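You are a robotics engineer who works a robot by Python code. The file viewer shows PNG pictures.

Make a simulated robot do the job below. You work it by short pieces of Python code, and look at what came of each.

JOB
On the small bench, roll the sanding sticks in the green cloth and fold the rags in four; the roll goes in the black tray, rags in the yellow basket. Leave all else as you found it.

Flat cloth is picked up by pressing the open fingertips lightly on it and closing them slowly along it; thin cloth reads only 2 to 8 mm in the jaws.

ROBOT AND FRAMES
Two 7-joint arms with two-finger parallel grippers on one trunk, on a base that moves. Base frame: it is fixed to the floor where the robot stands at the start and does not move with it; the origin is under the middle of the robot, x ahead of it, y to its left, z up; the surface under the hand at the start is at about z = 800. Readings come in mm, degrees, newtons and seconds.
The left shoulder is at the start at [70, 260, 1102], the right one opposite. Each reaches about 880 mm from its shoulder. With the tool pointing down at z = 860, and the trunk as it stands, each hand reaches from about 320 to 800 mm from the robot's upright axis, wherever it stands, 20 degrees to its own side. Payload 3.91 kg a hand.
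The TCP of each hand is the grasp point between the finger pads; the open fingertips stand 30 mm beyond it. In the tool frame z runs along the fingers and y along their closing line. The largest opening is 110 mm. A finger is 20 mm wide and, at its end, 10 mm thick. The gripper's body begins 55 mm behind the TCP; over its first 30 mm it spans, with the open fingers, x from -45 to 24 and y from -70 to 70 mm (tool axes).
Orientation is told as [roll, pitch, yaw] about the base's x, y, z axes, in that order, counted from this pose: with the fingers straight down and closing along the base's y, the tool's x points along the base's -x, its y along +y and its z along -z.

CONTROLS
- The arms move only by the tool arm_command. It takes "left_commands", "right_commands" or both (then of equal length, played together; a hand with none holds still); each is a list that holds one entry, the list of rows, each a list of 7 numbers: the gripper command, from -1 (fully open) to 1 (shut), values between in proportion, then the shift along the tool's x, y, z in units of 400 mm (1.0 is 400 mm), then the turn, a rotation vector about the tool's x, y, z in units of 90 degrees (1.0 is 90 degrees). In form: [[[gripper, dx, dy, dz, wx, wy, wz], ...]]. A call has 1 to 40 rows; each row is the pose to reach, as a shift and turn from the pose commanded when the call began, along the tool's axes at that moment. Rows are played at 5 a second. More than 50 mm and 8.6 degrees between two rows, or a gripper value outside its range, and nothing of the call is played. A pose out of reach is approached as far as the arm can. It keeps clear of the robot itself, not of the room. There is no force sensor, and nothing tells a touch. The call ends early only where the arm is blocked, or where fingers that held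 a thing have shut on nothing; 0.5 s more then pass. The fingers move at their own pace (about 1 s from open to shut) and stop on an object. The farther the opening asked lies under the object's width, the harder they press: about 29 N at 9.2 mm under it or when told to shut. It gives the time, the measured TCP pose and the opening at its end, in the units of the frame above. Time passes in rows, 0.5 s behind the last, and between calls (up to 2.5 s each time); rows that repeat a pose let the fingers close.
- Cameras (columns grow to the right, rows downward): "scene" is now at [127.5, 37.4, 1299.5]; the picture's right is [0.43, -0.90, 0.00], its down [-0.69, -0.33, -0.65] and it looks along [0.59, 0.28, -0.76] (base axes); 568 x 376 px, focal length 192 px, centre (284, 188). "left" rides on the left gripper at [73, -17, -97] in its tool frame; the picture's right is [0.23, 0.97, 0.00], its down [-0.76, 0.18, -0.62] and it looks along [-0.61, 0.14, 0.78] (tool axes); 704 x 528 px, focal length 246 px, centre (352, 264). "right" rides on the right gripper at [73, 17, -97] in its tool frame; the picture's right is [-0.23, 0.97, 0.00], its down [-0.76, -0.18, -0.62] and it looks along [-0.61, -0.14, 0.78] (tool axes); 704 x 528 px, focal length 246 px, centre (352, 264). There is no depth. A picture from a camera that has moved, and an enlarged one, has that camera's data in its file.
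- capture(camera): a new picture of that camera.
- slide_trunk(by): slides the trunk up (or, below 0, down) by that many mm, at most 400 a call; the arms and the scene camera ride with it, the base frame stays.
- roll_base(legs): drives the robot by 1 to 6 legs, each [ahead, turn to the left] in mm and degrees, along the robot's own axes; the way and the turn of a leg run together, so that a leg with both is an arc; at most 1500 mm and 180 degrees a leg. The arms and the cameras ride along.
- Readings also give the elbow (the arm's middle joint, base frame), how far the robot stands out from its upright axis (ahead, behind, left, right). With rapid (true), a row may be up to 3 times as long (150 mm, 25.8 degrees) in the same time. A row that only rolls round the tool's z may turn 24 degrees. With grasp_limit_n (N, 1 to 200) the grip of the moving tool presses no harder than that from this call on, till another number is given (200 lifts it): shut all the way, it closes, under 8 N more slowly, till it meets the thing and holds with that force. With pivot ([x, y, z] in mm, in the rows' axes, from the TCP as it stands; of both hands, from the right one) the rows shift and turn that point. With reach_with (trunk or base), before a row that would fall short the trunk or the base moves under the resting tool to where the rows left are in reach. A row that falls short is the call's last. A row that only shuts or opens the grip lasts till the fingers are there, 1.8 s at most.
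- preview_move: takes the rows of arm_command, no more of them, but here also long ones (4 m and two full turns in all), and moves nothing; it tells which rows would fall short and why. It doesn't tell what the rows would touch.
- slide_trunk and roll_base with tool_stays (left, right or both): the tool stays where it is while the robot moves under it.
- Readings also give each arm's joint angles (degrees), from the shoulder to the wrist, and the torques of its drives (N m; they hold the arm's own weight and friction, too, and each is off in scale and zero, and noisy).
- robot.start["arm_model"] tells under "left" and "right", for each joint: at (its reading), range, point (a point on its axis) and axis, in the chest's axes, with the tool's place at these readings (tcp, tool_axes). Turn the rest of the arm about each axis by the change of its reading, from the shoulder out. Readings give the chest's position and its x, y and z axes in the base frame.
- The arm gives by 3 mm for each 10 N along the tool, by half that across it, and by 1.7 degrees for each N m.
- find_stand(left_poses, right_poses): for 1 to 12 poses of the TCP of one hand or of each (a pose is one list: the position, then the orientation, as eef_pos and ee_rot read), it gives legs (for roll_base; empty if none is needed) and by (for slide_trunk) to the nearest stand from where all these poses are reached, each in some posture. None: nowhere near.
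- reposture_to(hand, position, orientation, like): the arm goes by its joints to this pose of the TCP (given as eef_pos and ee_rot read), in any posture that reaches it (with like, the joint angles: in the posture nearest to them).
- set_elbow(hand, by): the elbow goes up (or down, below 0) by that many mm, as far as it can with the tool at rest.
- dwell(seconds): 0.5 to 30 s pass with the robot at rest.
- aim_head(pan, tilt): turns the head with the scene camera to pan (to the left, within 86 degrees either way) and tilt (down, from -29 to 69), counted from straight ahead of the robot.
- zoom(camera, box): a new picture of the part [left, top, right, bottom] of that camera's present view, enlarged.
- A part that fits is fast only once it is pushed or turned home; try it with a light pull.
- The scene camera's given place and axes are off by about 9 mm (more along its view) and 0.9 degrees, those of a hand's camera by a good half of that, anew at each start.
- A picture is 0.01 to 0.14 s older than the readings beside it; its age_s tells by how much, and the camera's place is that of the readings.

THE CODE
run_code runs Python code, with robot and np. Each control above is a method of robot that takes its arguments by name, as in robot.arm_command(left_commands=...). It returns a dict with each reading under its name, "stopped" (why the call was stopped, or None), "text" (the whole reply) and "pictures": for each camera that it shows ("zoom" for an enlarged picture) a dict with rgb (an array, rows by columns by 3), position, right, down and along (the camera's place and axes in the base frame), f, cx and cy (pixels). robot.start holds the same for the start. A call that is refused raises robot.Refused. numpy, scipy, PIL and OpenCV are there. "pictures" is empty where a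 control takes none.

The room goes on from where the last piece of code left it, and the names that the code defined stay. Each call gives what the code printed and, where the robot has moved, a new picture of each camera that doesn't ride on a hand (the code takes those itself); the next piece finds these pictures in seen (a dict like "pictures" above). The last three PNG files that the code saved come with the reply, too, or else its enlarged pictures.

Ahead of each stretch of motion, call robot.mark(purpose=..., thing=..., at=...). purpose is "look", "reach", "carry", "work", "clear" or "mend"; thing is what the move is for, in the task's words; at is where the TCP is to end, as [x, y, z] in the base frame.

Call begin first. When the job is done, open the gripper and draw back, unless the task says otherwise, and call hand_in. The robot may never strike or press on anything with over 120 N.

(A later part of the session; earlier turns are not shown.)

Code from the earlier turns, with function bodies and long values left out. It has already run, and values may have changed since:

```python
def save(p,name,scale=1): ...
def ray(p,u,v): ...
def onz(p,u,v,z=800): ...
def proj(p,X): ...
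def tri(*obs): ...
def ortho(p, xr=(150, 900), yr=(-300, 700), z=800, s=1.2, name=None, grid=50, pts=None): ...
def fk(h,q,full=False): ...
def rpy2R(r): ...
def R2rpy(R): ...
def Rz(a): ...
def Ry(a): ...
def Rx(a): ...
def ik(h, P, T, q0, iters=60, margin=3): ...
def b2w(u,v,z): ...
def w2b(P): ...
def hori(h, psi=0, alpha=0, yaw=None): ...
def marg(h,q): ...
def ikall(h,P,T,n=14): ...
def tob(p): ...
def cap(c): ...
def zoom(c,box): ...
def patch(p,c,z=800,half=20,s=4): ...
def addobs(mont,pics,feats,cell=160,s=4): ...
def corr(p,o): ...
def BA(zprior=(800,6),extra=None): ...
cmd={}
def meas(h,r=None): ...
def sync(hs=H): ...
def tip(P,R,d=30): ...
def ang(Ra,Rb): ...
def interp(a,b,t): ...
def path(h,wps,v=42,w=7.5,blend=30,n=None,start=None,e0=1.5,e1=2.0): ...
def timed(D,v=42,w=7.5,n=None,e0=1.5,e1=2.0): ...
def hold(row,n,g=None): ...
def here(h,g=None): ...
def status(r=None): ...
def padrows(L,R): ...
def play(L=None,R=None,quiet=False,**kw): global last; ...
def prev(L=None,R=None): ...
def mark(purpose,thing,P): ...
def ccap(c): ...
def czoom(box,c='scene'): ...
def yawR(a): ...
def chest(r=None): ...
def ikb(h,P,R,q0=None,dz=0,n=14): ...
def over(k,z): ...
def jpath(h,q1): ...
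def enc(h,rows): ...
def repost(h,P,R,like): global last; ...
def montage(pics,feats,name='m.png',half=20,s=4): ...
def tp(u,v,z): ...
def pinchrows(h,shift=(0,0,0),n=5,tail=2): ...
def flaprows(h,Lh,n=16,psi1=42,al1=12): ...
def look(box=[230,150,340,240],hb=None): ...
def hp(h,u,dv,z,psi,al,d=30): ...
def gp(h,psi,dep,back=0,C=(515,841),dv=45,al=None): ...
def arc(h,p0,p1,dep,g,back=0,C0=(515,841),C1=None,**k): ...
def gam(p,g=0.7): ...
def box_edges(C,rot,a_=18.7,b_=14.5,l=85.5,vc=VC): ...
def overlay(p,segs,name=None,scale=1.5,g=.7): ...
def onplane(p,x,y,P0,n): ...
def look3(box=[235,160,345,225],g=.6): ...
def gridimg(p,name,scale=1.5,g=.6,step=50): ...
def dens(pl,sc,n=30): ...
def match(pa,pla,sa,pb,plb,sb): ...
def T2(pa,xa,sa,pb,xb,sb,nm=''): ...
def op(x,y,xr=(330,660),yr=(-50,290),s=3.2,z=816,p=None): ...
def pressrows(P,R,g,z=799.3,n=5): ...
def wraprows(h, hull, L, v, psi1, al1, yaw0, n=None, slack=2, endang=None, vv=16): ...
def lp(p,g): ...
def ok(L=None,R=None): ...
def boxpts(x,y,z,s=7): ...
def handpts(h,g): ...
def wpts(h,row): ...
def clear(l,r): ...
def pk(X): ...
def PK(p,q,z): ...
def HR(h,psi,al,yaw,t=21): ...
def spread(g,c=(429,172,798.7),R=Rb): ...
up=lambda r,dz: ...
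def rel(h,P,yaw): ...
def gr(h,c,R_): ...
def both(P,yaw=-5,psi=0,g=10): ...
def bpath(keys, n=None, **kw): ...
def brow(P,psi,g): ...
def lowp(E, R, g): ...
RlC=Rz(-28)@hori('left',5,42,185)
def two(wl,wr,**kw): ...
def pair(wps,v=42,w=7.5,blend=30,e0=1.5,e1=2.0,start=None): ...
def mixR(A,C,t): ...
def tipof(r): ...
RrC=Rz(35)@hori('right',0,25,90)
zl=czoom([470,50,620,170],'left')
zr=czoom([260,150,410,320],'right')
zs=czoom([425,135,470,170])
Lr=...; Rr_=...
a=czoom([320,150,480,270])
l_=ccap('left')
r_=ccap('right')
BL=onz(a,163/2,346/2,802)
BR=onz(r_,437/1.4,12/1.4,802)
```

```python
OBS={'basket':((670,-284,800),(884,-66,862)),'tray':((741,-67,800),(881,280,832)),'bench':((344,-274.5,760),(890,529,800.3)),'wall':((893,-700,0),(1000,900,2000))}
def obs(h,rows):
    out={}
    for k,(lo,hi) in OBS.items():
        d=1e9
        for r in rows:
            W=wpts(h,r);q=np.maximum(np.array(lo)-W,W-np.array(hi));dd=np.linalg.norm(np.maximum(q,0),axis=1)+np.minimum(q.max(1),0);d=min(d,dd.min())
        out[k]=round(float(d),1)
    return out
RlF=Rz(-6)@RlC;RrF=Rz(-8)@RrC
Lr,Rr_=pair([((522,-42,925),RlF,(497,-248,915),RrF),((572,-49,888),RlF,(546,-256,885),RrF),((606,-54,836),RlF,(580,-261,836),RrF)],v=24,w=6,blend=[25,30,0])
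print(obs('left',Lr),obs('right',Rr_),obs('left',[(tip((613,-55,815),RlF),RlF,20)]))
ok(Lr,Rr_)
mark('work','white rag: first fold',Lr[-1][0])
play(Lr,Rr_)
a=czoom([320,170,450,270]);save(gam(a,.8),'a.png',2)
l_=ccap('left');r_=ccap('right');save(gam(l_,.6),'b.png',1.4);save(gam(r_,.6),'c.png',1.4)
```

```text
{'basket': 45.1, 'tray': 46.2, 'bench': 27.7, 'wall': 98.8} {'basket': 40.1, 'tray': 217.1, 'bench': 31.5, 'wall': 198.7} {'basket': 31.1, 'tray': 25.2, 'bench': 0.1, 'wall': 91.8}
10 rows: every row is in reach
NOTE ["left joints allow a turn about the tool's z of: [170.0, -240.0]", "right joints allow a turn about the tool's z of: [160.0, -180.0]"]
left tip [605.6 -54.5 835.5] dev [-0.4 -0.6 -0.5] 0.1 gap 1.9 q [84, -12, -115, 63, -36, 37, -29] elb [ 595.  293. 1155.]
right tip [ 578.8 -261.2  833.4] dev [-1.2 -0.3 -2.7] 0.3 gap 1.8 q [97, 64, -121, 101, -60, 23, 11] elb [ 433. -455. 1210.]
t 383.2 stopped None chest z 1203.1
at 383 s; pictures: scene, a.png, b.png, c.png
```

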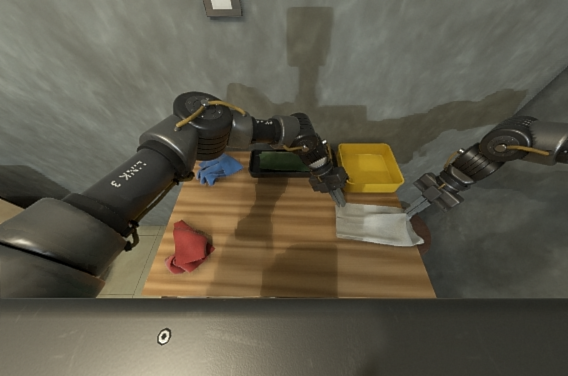

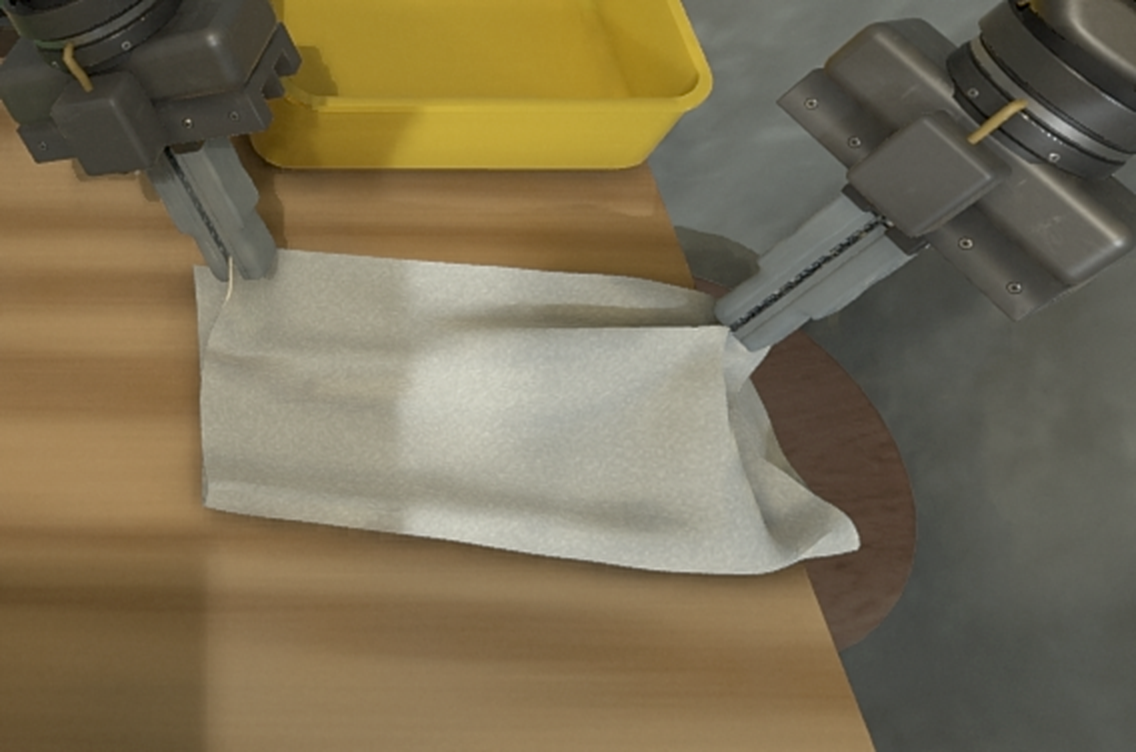

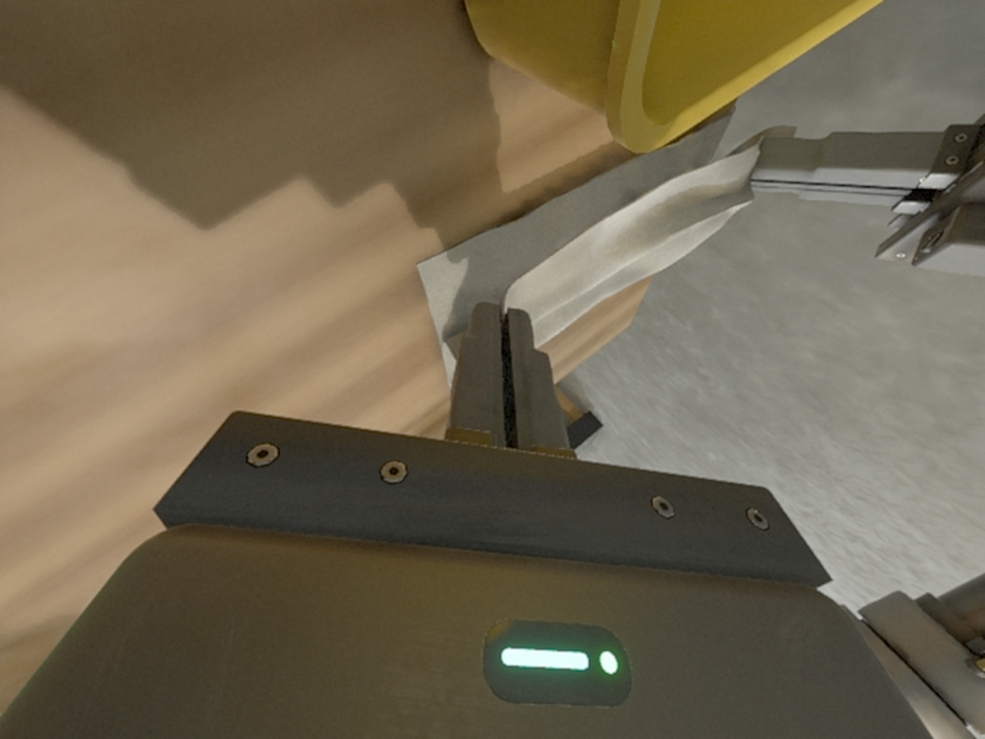

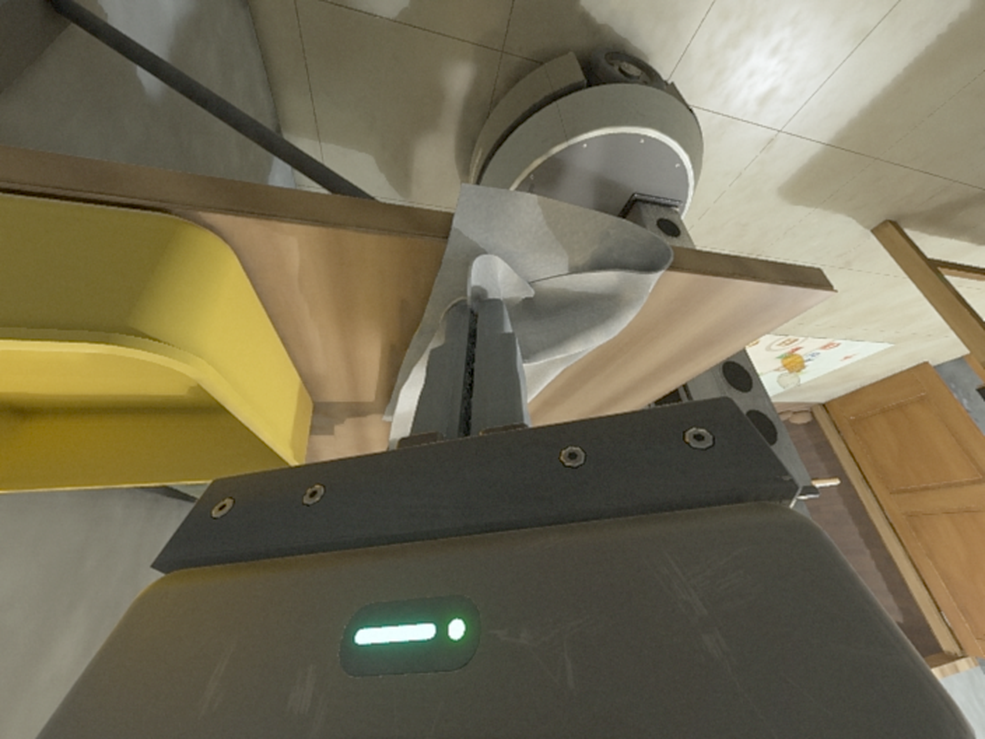

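```python
BL=onz(a,194/2,266/2,802);print(BL,onz(l_,417/1.4,264/1.4,802))
BR=T2(r_,(463,184),1.4,l_,(735,112),1.4,'BR');print(onz(r_,463/1.4,184/1.4,802))
print('fold',onz(a,206/2,505/2,806),T2(a,(858,548),2,r_,(671,255),1.4))
zr=czoom([300,110,500,290],'right');save(gam(zr,.6),'c.png',1.5)
zl=czoom([480,60,600,170],'left');save(gam(zl,.6),'b.png',1.3)
zs=czoom([385,195,435,255]);save(gam(zs,.8),'a.png',1.8)
```

```text
[625.12888438 -40.92449092 802.        ] [624.32546907 -40.26765955 802.        ]
BR [ 586.6 -292.4  792.4] 4.5
[ 592.56455809 -301.37883946  802.        ]
 [ 491.9 -290.7  810.1] 0.6
fold [507.9167073  -29.23008029 806.        ] [ 491.91995861 -290.6900528   810.05031668]
at 383 s; pictures: c.png, b.png, a.png
```

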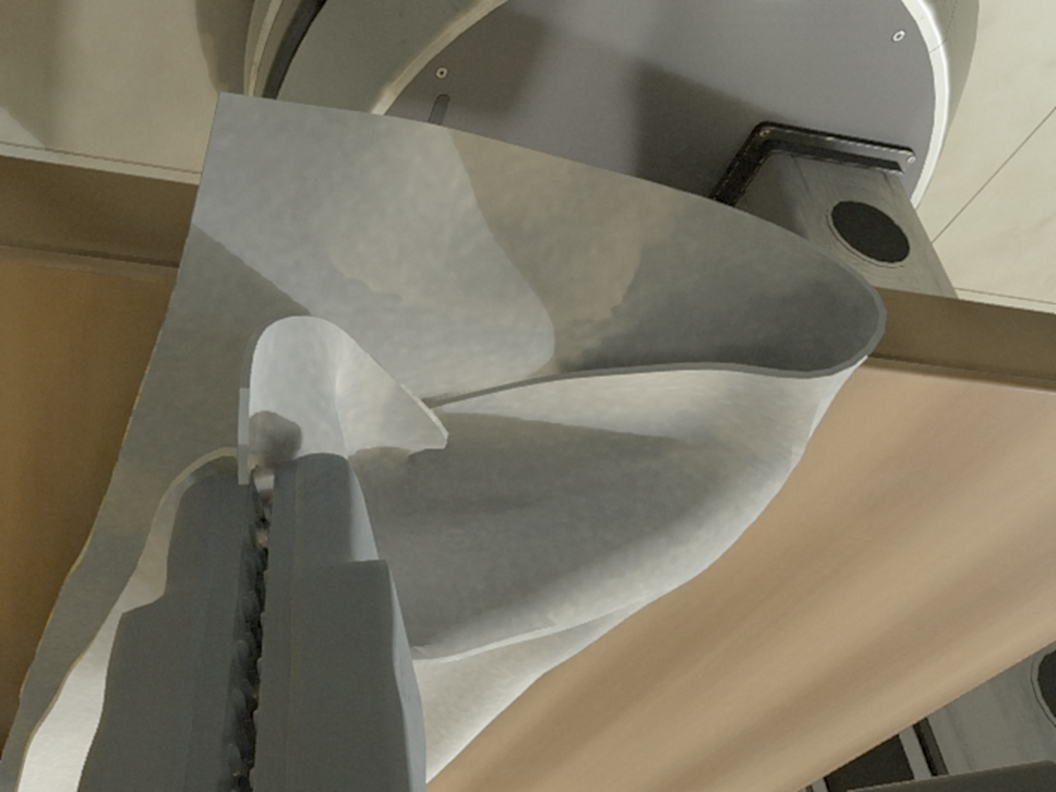

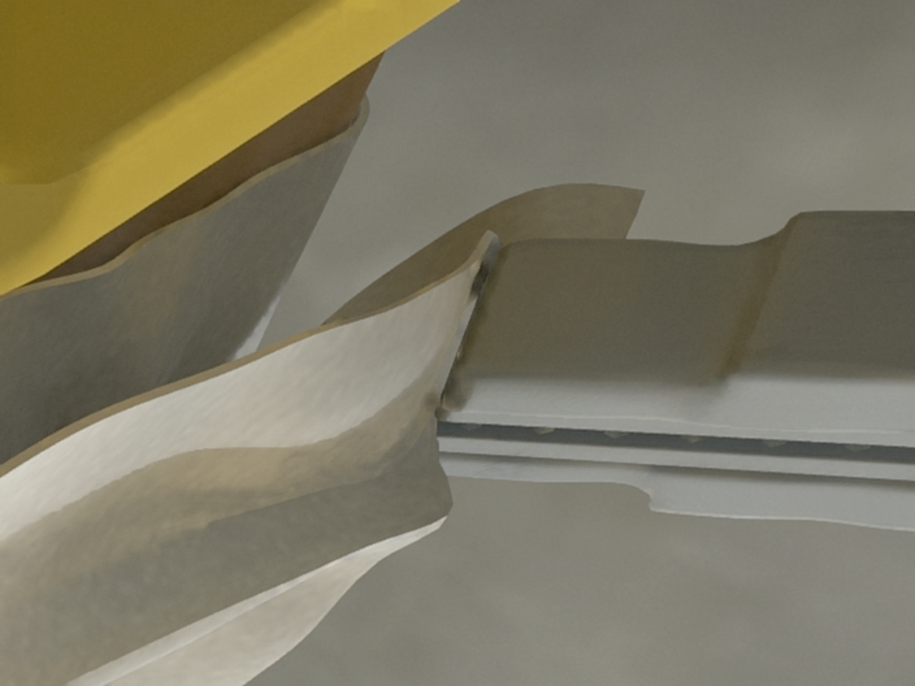

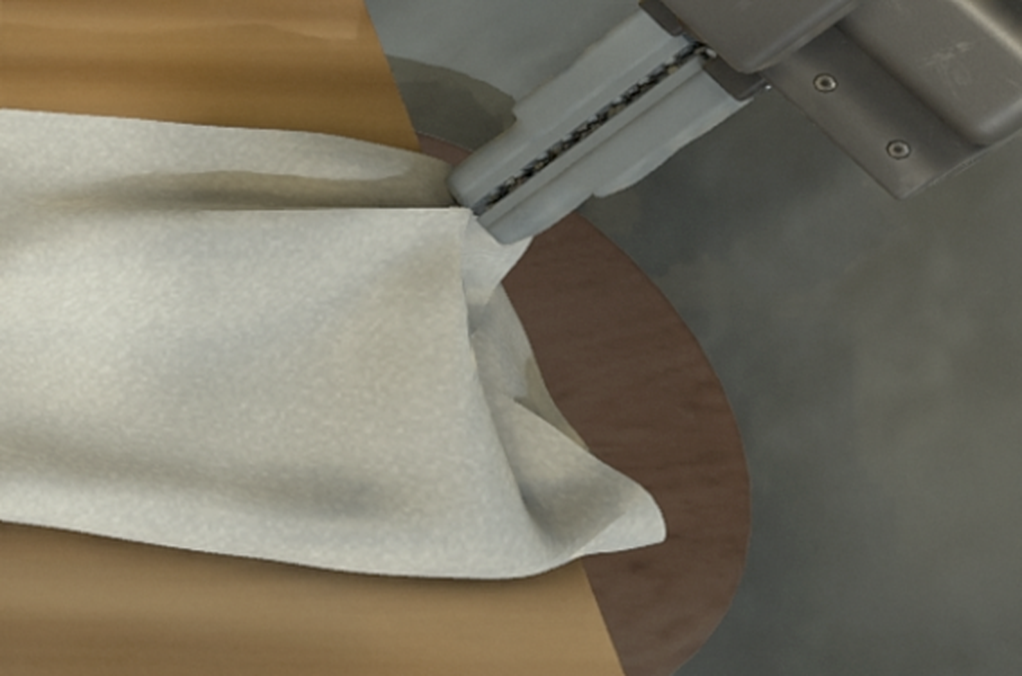

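```python
RlF2=Rz(-34)@hori('left',5,38,185)
Lr,Rr_=pair([((613,-54.5,816),RlF2,(586,-263,815),RrF)],v=12,w=4,e0=1,e1=1.5)
Lr+=hold(Lr[-1],2,14);Rr_+=[(tip((583,-264.5,815),RrF),RrF,18),(tip((577,-267,815),RrF),RrF,36)]
n0=len(Lr)
l2=path('left',[(Lr[-1][0]-RlF2[:,2]*30,RlF2,18),(tip((640,20,900),RlF2),RlF2,30)],start=Lr[-1],v=30,blend=15)
r2=path('right',[(tip((574,-274,835),RrF),RrF,36),(tip((570,-270,890),RrF),Rz(10)@RrF,40)],start=Rr_[-1],v=30,blend=15,n=len(l2))
Lr+=l2;Rr_+=r2
print(obs('left',Lr),obs('right',Rr_));ok(Lr,Rr_)
mark('work','white rag: set the corners down and let go',Lr[n0-1][0])
try: play(Lr,Rr_)
except RuntimeError as e: print(e)
a=czoom([320,170,450,270]);save(gam(a,.8),'a.png',2)
l_=ccap('left');r_=ccap('right');save(gam(l_,.6),'b.png',1.4);save(gam(r_,.6),'c.png',1.4)
```

```text
{'basket': 33.3, 'tray': 33.9, 'bench': 4.0, 'wall': 73.0} {'basket': 19.0, 'tray': 208.1, 'bench': 10.5, 'wall': 190.7}
12 rows: every row is in reach
NOTE ["left joints allow a turn about the tool's z of: [170.0, -220.0]", "right joints allow a turn about the tool's z of: [170.0, -170.0]"]
left tip [639.8  19.1 899.7] dev [-0.3 -0.7 -0.4] 0.3 gap 30.1 q [94, -2, -113, 73, -41, 40, -30] elb [ 608.  355. 1216.]
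right tip [ 566.4 -271.3  887.9] dev [-1.6 -0.3 -2.2] 0.5 gap 39.8 q [106, 64, -122, 104, -70, 28, 3] elb [ 428. -457. 1238.]
t 386.2 stopped None chest z 1203.5
at 386 s; pictures: scene, a.png, b.png, c.png
```

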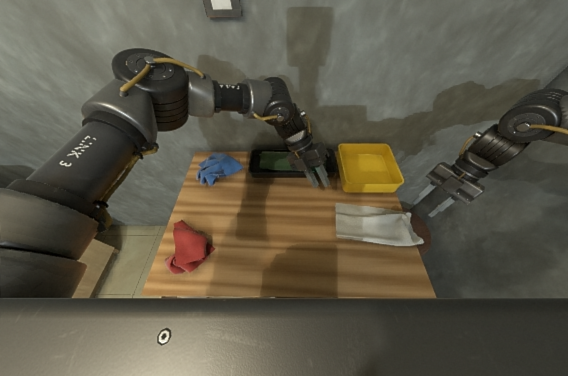

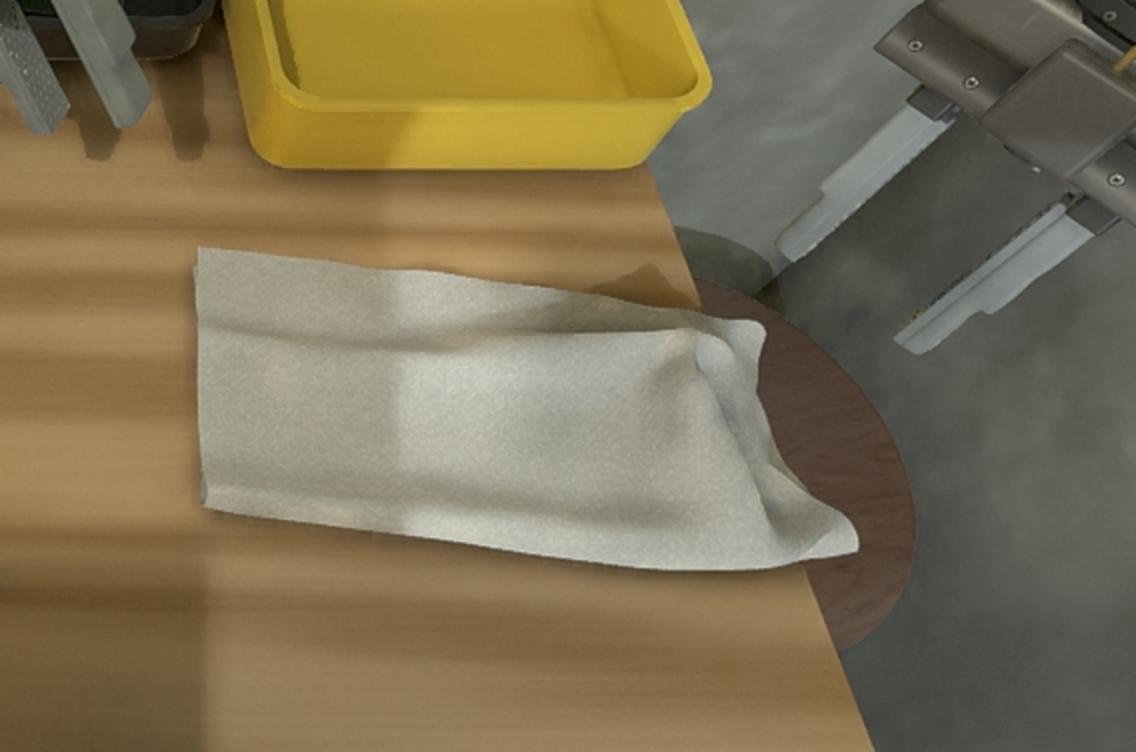

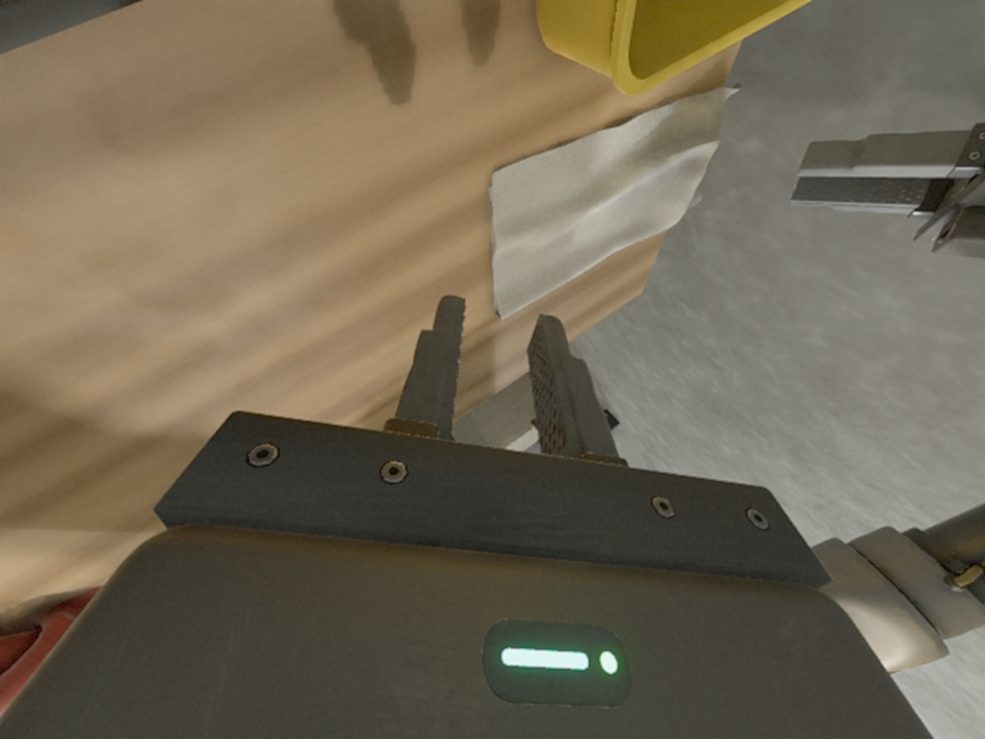

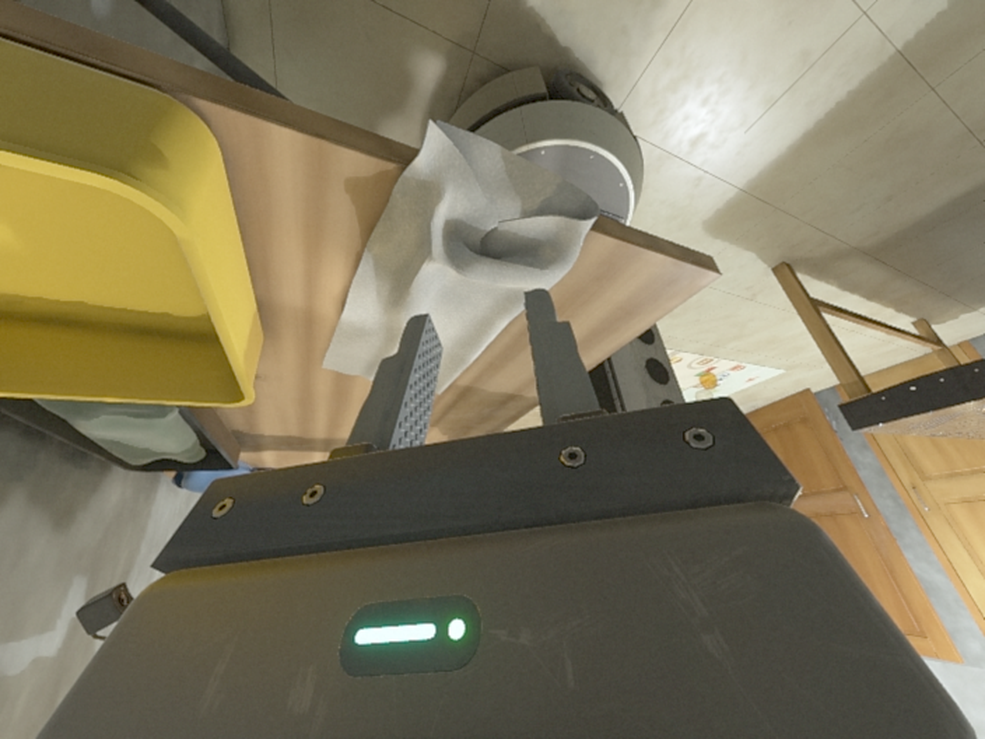

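```python
zr=czoom([270,70,440,230],'right');save(gam(zr,.6),'c.png',1.6)
zl=czoom([440,45,550,185],'left');save(gam(zl,.6),'b.png',1.6)
zs=czoom([380,200,435,252]);save(gam(zs,.8),'a.png',2)
```

```text
at 386 s; pictures: c.png, b.png, a.png
```

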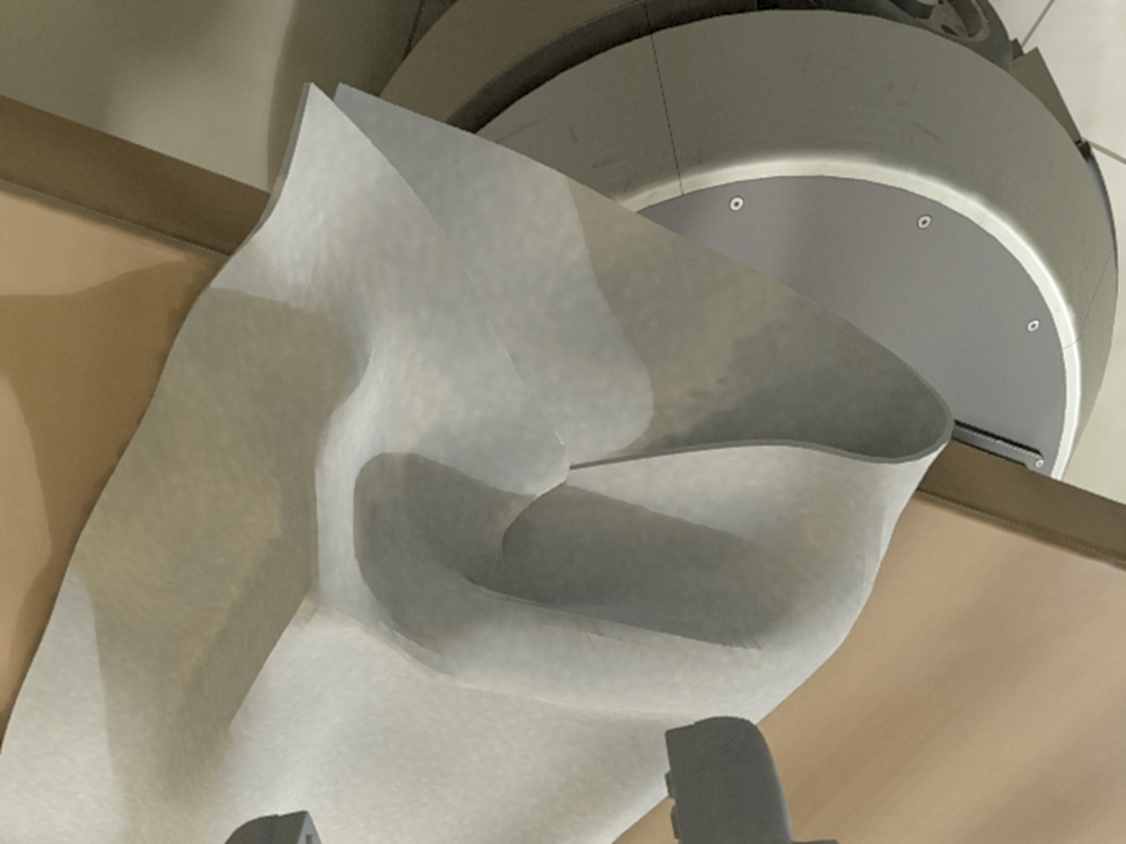

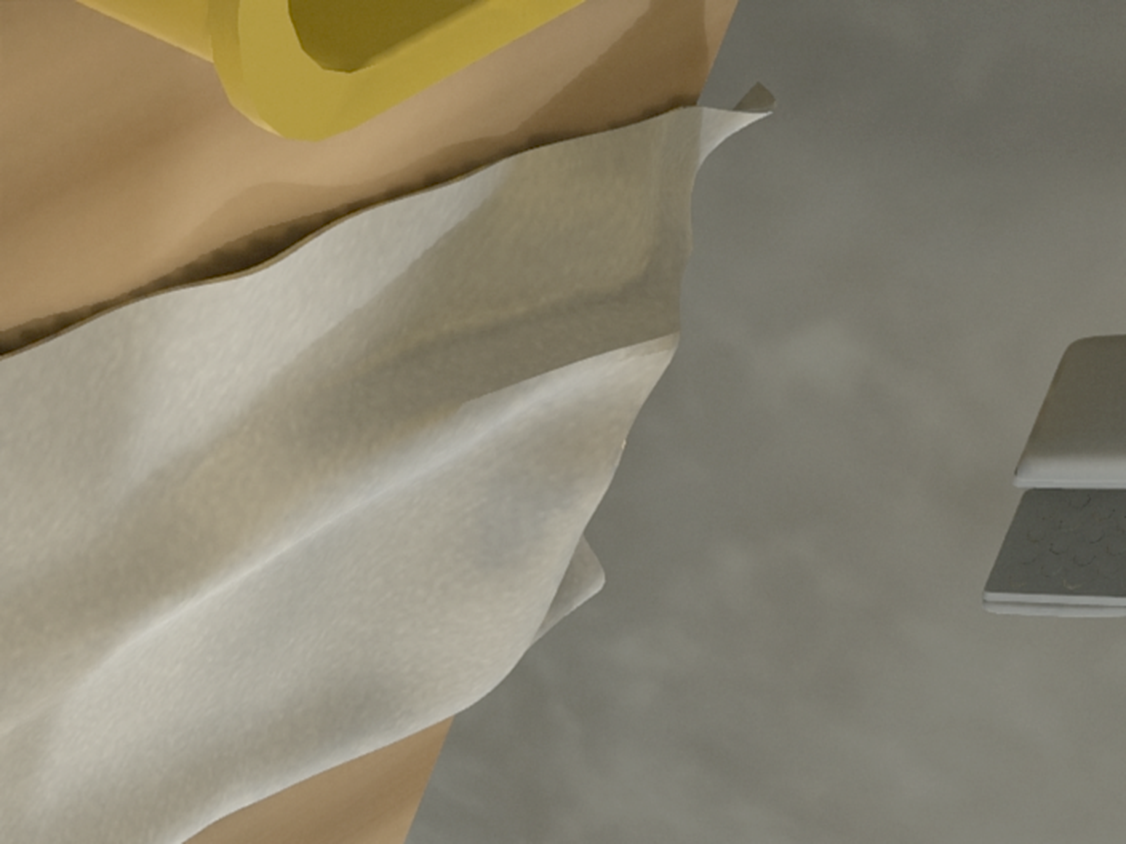

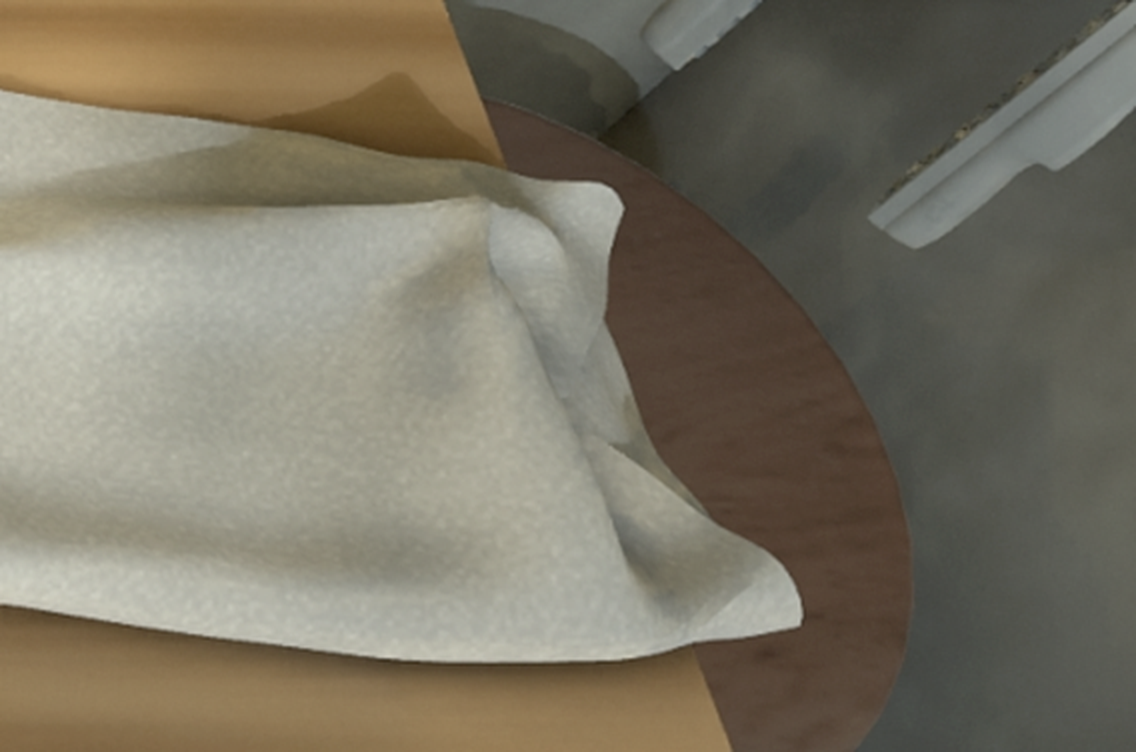

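```python
T2(zr,(312,605),1.6,zl,(680,335),1.6,'apex');T2(zr,(312,605),1.6,zs,(487,198),2,'apex')
T2(zr,(310,84),1.6,zs,(624,205),2,'topcorner');T2(zr,(310,84),1.6,zl,(774,110),1.6,'topcorner');T2(zr,(340,84),1.6,zl,(760,83),1.6,'lowcorner')
print('edge');match(zr,[(580,466),(680,452),(780,445),(850,455),(910,460),(948,430)],1.6,zs,[(590,432),(612,446),(660,482),(720,528),(770,555),(795,585),(802,622)],2)
print('edge2');match(zr,[(380,150),(450,240),(520,365),(565,450)],1.6,zs,[(624,205),(612,260),(603,320),(590,360),(575,400),(570,420)],2)
print('ridge');match(zs,[(495,275),(540,360),(585,450),(615,530),(635,590)],2,zr,[(330,612),(400,645),(450,660),(560,670),(680,690),(780,690),(840,630)],1.6)
```

```text
apex [ 580.8 -243.4  829.7] 0.3
apex [ 580.5 -244.3  830.8] 0.3
topcorner [ 595.  -296.9  799.3] 0.0
topcorner [ 593.2 -297.   801.4] 2.2
lowcorner [ 592.4 -297.6  796.7] 1.3
edge
(np.float64(580.0), np.float64(466.0)) [ 538.5 -263.4  804.8] 6.9 (590, 432)
(np.float64(680.0), np.float64(452.0)) [ 528.6 -270.6  806.6] 0.2 (630, 459)
(np.float64(780.0), np.float64(445.0)) [ 515.8 -279.1  809.4] 0.1 (698, 511)
(np.float64(850.0), np.float64(455.0)) [ 507.1 -283.9  813.7] 0.1 (747, 542)
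(np.float64(910.0), np.float64(460.0)) [ 499.2 -287.9  816.1] 0.0 (787, 575)
(np.float64(948.0), np.float64(430.0)) [ 493.1 -291.4  810.8] 0.0 (800, 612)
edge2
(np.float64(380.0), np.float64(150.0)) [ 584.3 -291.8  797.6] 0.1 (614, 249)
(np.float64(450.0), np.float64(240.0)) [ 572.1 -284.9  799.1] 0.0 (607, 294)
(np.float64(520.0), np.float64(365.0)) [ 557.4 -274.3  804.4] 0.1 (596, 343)
(np.float64(565.0), np.float64(450.0)) [ 546.4 -265.7  807.9] 0.0 (582, 381)
ridge
(np.float64(495.0), np.float64(275.0)) [ 561.4 -240.   830.6] 0.1 (425, 652)
(np.float64(540.0), np.float64(360.0)) [ 541.2 -242.9  830.8] 0.1 (549, 669)
(np.float64(585.0), np.float64(450.0)) [ 520.5 -245.3  831.1] 0.2 (668, 688)
(np.float64(615.0), np.float64(530.0)) [ 504.  -247.   828.4] 0.0 (753, 690)
(np.float64(635.0), np.float64(590.0)) [ 493.4 -250.9  822. ] 0.1 (810, 660)
at 386 s; pictures: none, as the robot has not moved
```

```python
def lowest(h,uv,R,g,z):
    # TCP such that the lowest fingertip edge is at uv, height z
    W=handpts(h,g);W=W[W[:,2]>25]@R.T;m=W[W[:,2]<W[:,2].min()+.8].mean(0);m[2]=W[:,2].min()
    return np.array([uv[0],uv[1],z])-m
Ra=Rz(-15)@hori('left',0,35,182);Rs=Rz(0)@hori('right',0,14,90)
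n=7
Lr=path('left',[(lowest('left',(572,-85),Ra,30,828),Ra,30),(lowest('left',(565,-100),Ra,30,807),Ra,30)],v=32,blend=20,n=n,e1=1)
Lr+=[(lowest('left',(565,-100),Ra,30,802.5),Ra,30)]*2
Rr_=path('right',[(lowest('right',(564,-205),Rs,18,858),Rs,18),(lowest('right',(560,-196),Rs,18,812),Rs,18)],v=32,blend=25,n=len(Lr)-1,e1=1)
Rr_+=[(lowest('right',(559,-200),Rs,18,807),Rs,18)]
n0=len(Rr_)
Rr_+=path('right',[(lowest('right',(555,-215),Rs,18,806.3),Rs,18),(lowest('right',(538,-278),Rs,18,806.3),Rs,18),(lowest('right',(532,-303),Rs,18,803),Rs,18)],v=16,blend=8,start=Rr_[-1],e0=.5,e1=.5)
Rr_+=path('right',[(lowest('right',(532,-314),Rs,18,825),Rs,18),(lowest('right',(545,-280),Rz(20)@Rs,18,885),Rz(20)@Rs,30)],v=30,blend=15,start=Rr_[-1],e0=.5)
Lr+=hold(Lr[-1],len(Rr_)-len(Lr))
print(obs('left',Lr),obs('right',Rr_),min(clear(l,r) for l,r in zip(Lr,Rr_)));ok(Lr,Rr_)
mark('mend','white rag: smooth out the pleat',Rr_[-6][0])
play(Lr,Rr_)
a=czoom([320,170,450,270]);save(gam(a,.8),'a.png',2)
zr=czoom([200,40,520,300],'right');save(gam(zr,.6),'c.png',1.4)
```

```text
{'basket': 28.5, 'tray': 82.2, 'bench': 2.2, 'wall': 82.9} {'basket': 47.3, 'tray': 174.7, 'bench': 6.0, 'wall': 196.0} 30.65698816192506
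22 rows: every row is in reach
NOTE ["left joints allow a turn about the tool's z of: [180.0, -210.0]", "right joints allow a turn about the tool's z of: [140.0, -200.0]"]
left tip [ 560.3 -120.4  816.6] dev [-0.4 -0.4 -0.4] 0.3 gap 29.9 q [82, -16, -111, 77, -36, 4, -10] elb [ 583.  265. 1142.]
right tip [ 540.1 -270.5  885.9] dev [-1.6  0.2 -1.5] 0.3 gap 29.8 q [106, 72, -118, 122, -70, 10, 29] elb [ 382. -480. 1228.]
t 391.0 stopped None chest z 1202.3
at 391 s; pictures: scene, a.png, c.png
```

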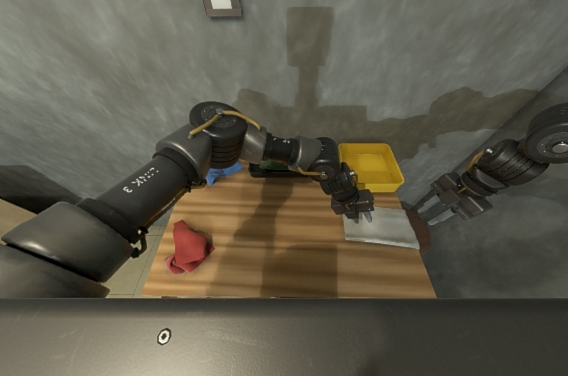

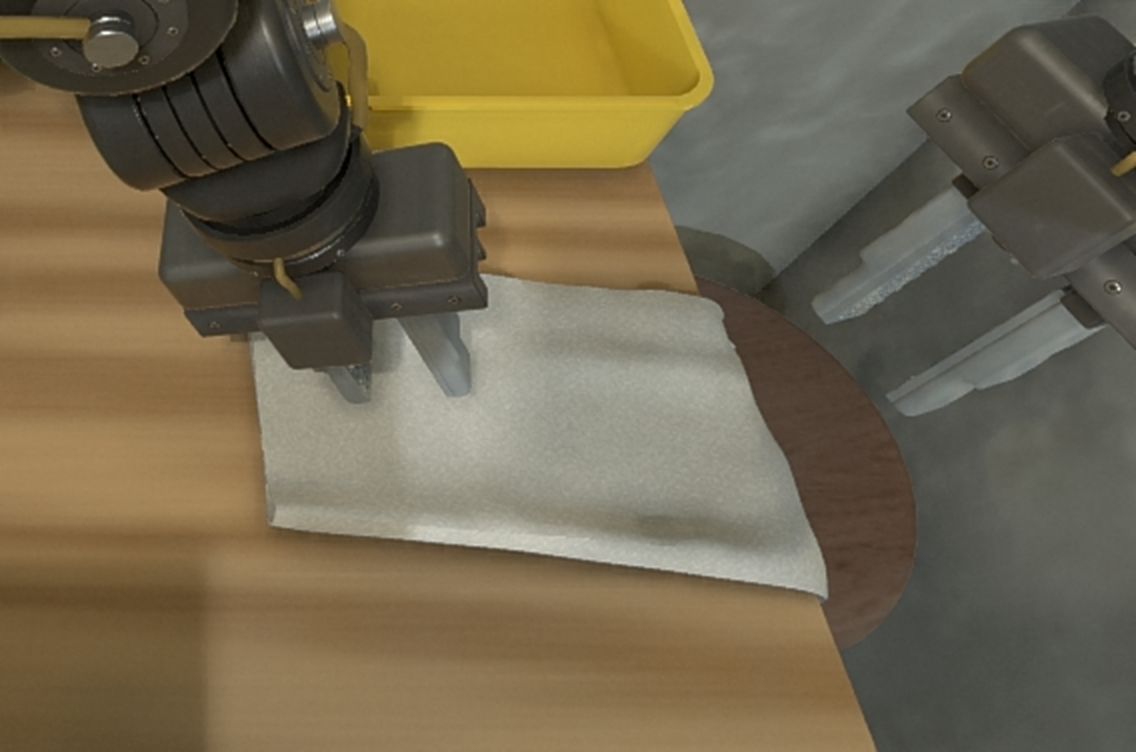

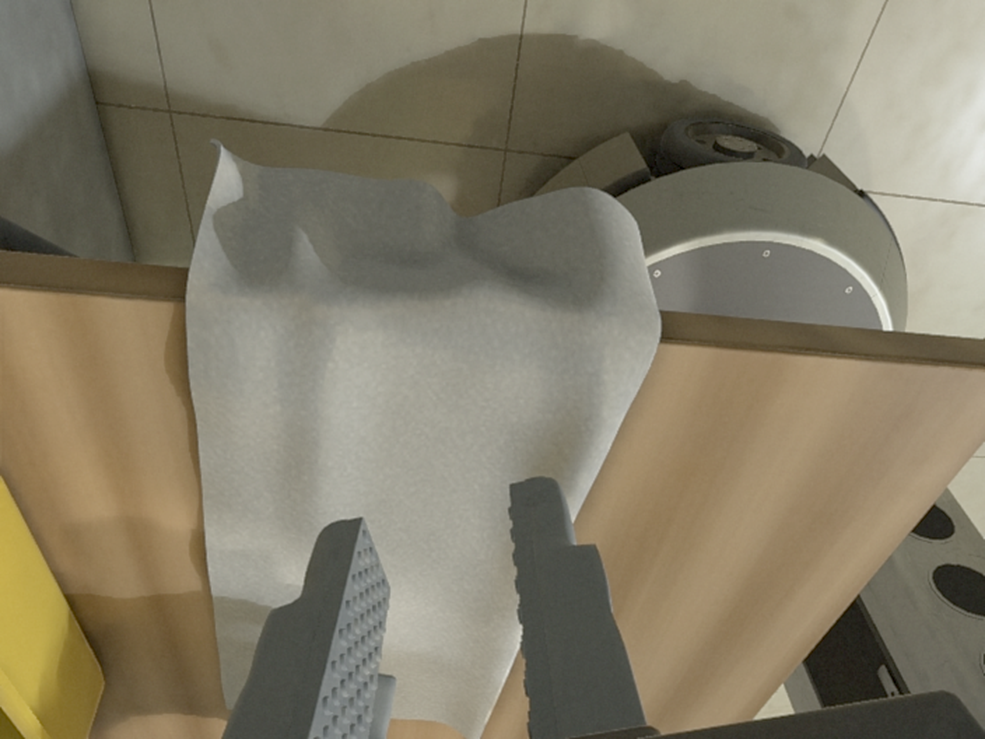

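```python
zs=czoom([155,210,225,282]);save(gam(zs,.7),'a.png',2)
l_=ccap('left');save(gam(l_,.6),'b.png',1.4)
print(onz(a,272/2,524/2,804),onz(a,249/2,337/2,803),onz(a,826/2,598/2,804),onz(a,715/2,298/2,803))
```

```text
[500.28501227 -55.87453729 804.        ] [587.36090405 -60.22631783 803.        ] [ 472.38642836 -273.93135508  804.        ] [ 609.61218475 -276.38379854  803.        ]
at 391 s; pictures: a.png, b.png
```

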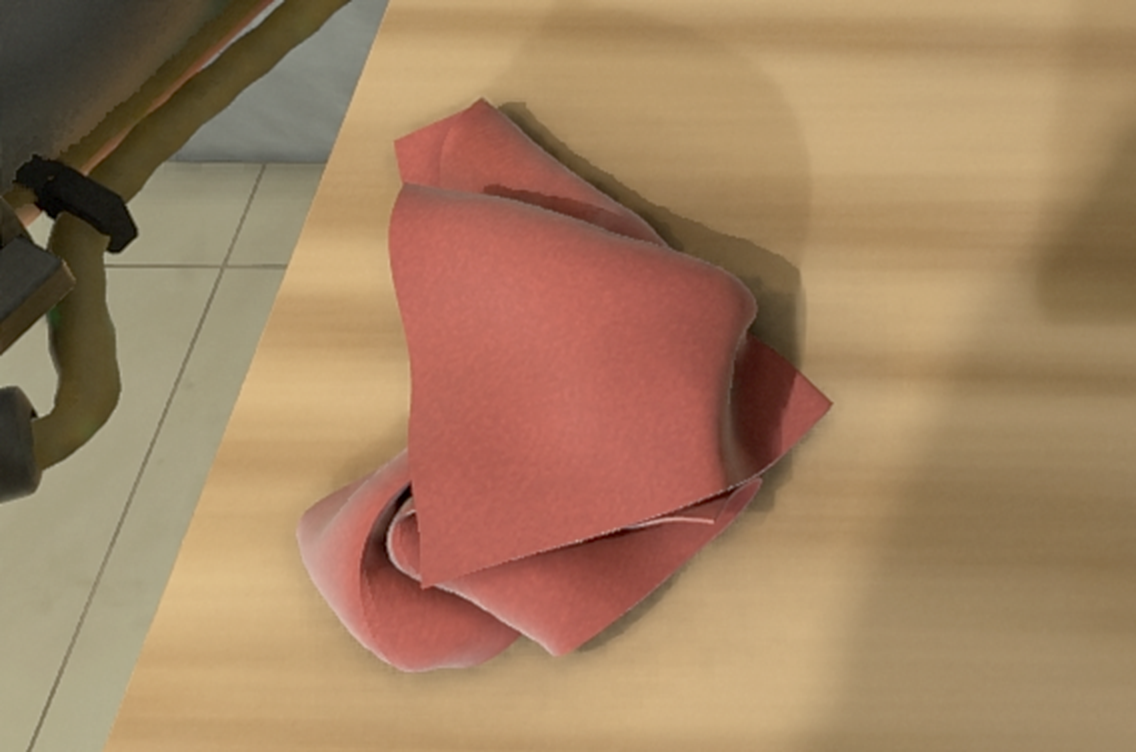

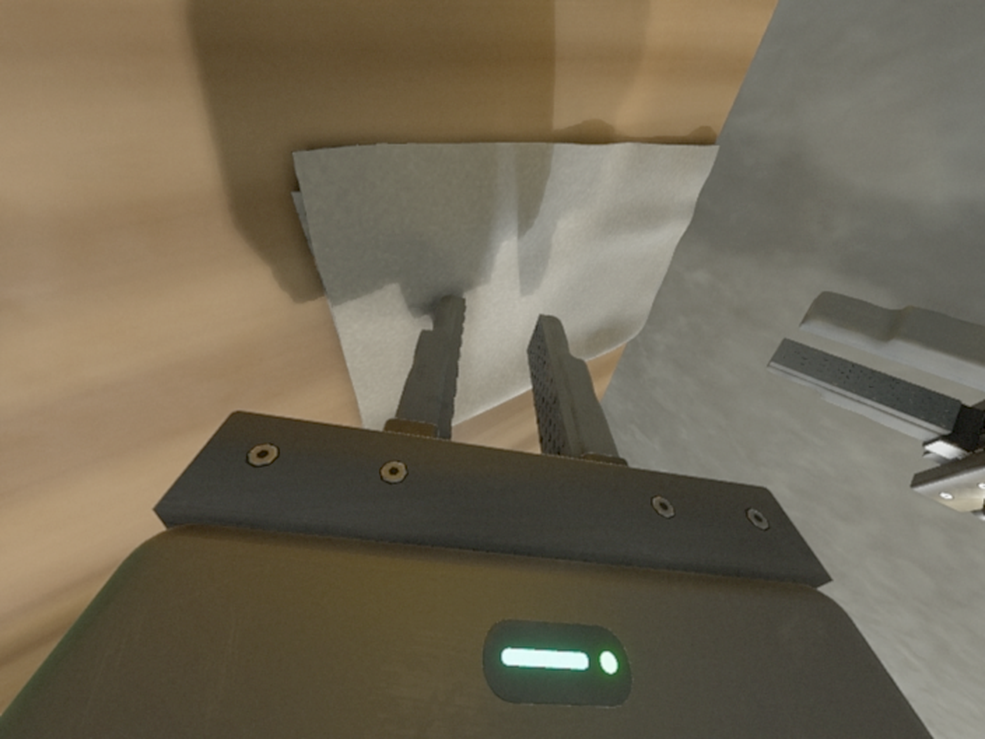

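```python
for q in [(292,153),(291,192),(715,146),(500,143),(362,428),(330,300)]: print(onz(l_,q[0]/1.4,q[1]/1.4,803.5).round(1))
Rp=Rz(-6)@hori('right',0,0,180)
dl=np.array([-.105,-.994])
Pp=np.array([563,-59.3])+dl*27.5
RlW=hori('left',0,25,195)
Lr=path('left',[(tip((570,-85,870),cmd['left'][1]),cmd['left'][1],30),(tip((640,200,950),RlW),RlW,30)],blend=40,v=45)
Rr_=hold(here('right'),1)+path('right',[(tp(Pp[0],Pp[1]-25,860),Rp,34),(tp(Pp[0],Pp[1],820),Rp,34)],blend=25,v=36,w=7.5,n=len(Lr))
o,n=padrows(Lr,Rr_)
print(Pp,obs('left',Lr),obs('right',Rr_),[round(clear(l,r)) for l,r in zip(o['left'],o['right'])]);ok(Lr,Rr_)
```

```text
[627.3 -63.3 803.5]
[618.7 -60.  803.5]
[ 609.  -265.7  803.5]
[ 623.5 -126.4  803.5]
[512.7 -54.4 803.5]
[584.6 -60.1 803.5]
[560.1125 -86.635 ] {'basket': 42.9, 'tray': 88.7, 'bench': 14.3, 'wall': 159.4} {'basket': 71.5, 'tray': 133.6, 'bench': 19.7, 'wall': 237.6} [123, 132, 145, 164, 180, 195, 214, 236, 250, 244, 219, 205, 200]
13 rows: every row is in reach
at 391 s; pictures: scene
```

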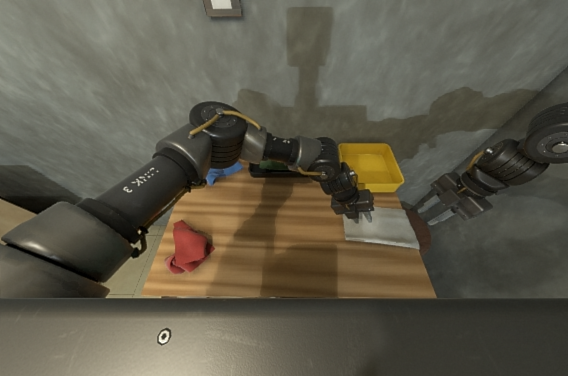

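```python
Pp=np.array([560.,-85.8])
Rr_=hold(here('right'),1)+path('right',[(tp(Pp[0],Pp[1]-25,860),Rp,34),(tp(Pp[0],Pp[1],816),Rp,34)],blend=25,v=36,w=7.5,n=len(Lr),e1=1)
Rr_+=pressrows(Pp,Rp,34,z=802.3)
ok(Lr,Rr_)
mark('reach','white rag: left short side',Rr_[-1][0])
try: play(Lr,Rr_)
except RuntimeError as e: print(e)
a=czoom([320,170,450,270]);save(gam(a,.8),'a.png',2)
zr=czoom([200,100,520,340],'right');save(gam(zr,.6),'c.png',1.4)
l_=ccap('left');save(gam(l_,.6),'b.png',1.4)
```

```text
23 rows: every row is in reach
NOTE ["left joints allow a turn about the tool's z of: [190.0, -160.0]", "right joints allow a turn about the tool's z of: [160.0, -180.0]"]
left tip [639.4 199.7 949.6] dev [-0.6 -0.2 -0.5] 0.4 gap 30.1 q [102, 28, -106, 114, -51, 8, 12] elb [ 571.  546. 1268.]
right tip [559.1 -84.8 802.8] dev [-1.   0.8  0.5] 0.5 gap 2.7 q [91, 32, -118, 126, -66, -15, 8] elb [ 577. -300. 1194.]
t 401.6 stopped None chest z 1202.4
at 402 s; pictures: scene, a.png, c.png, b.png
```

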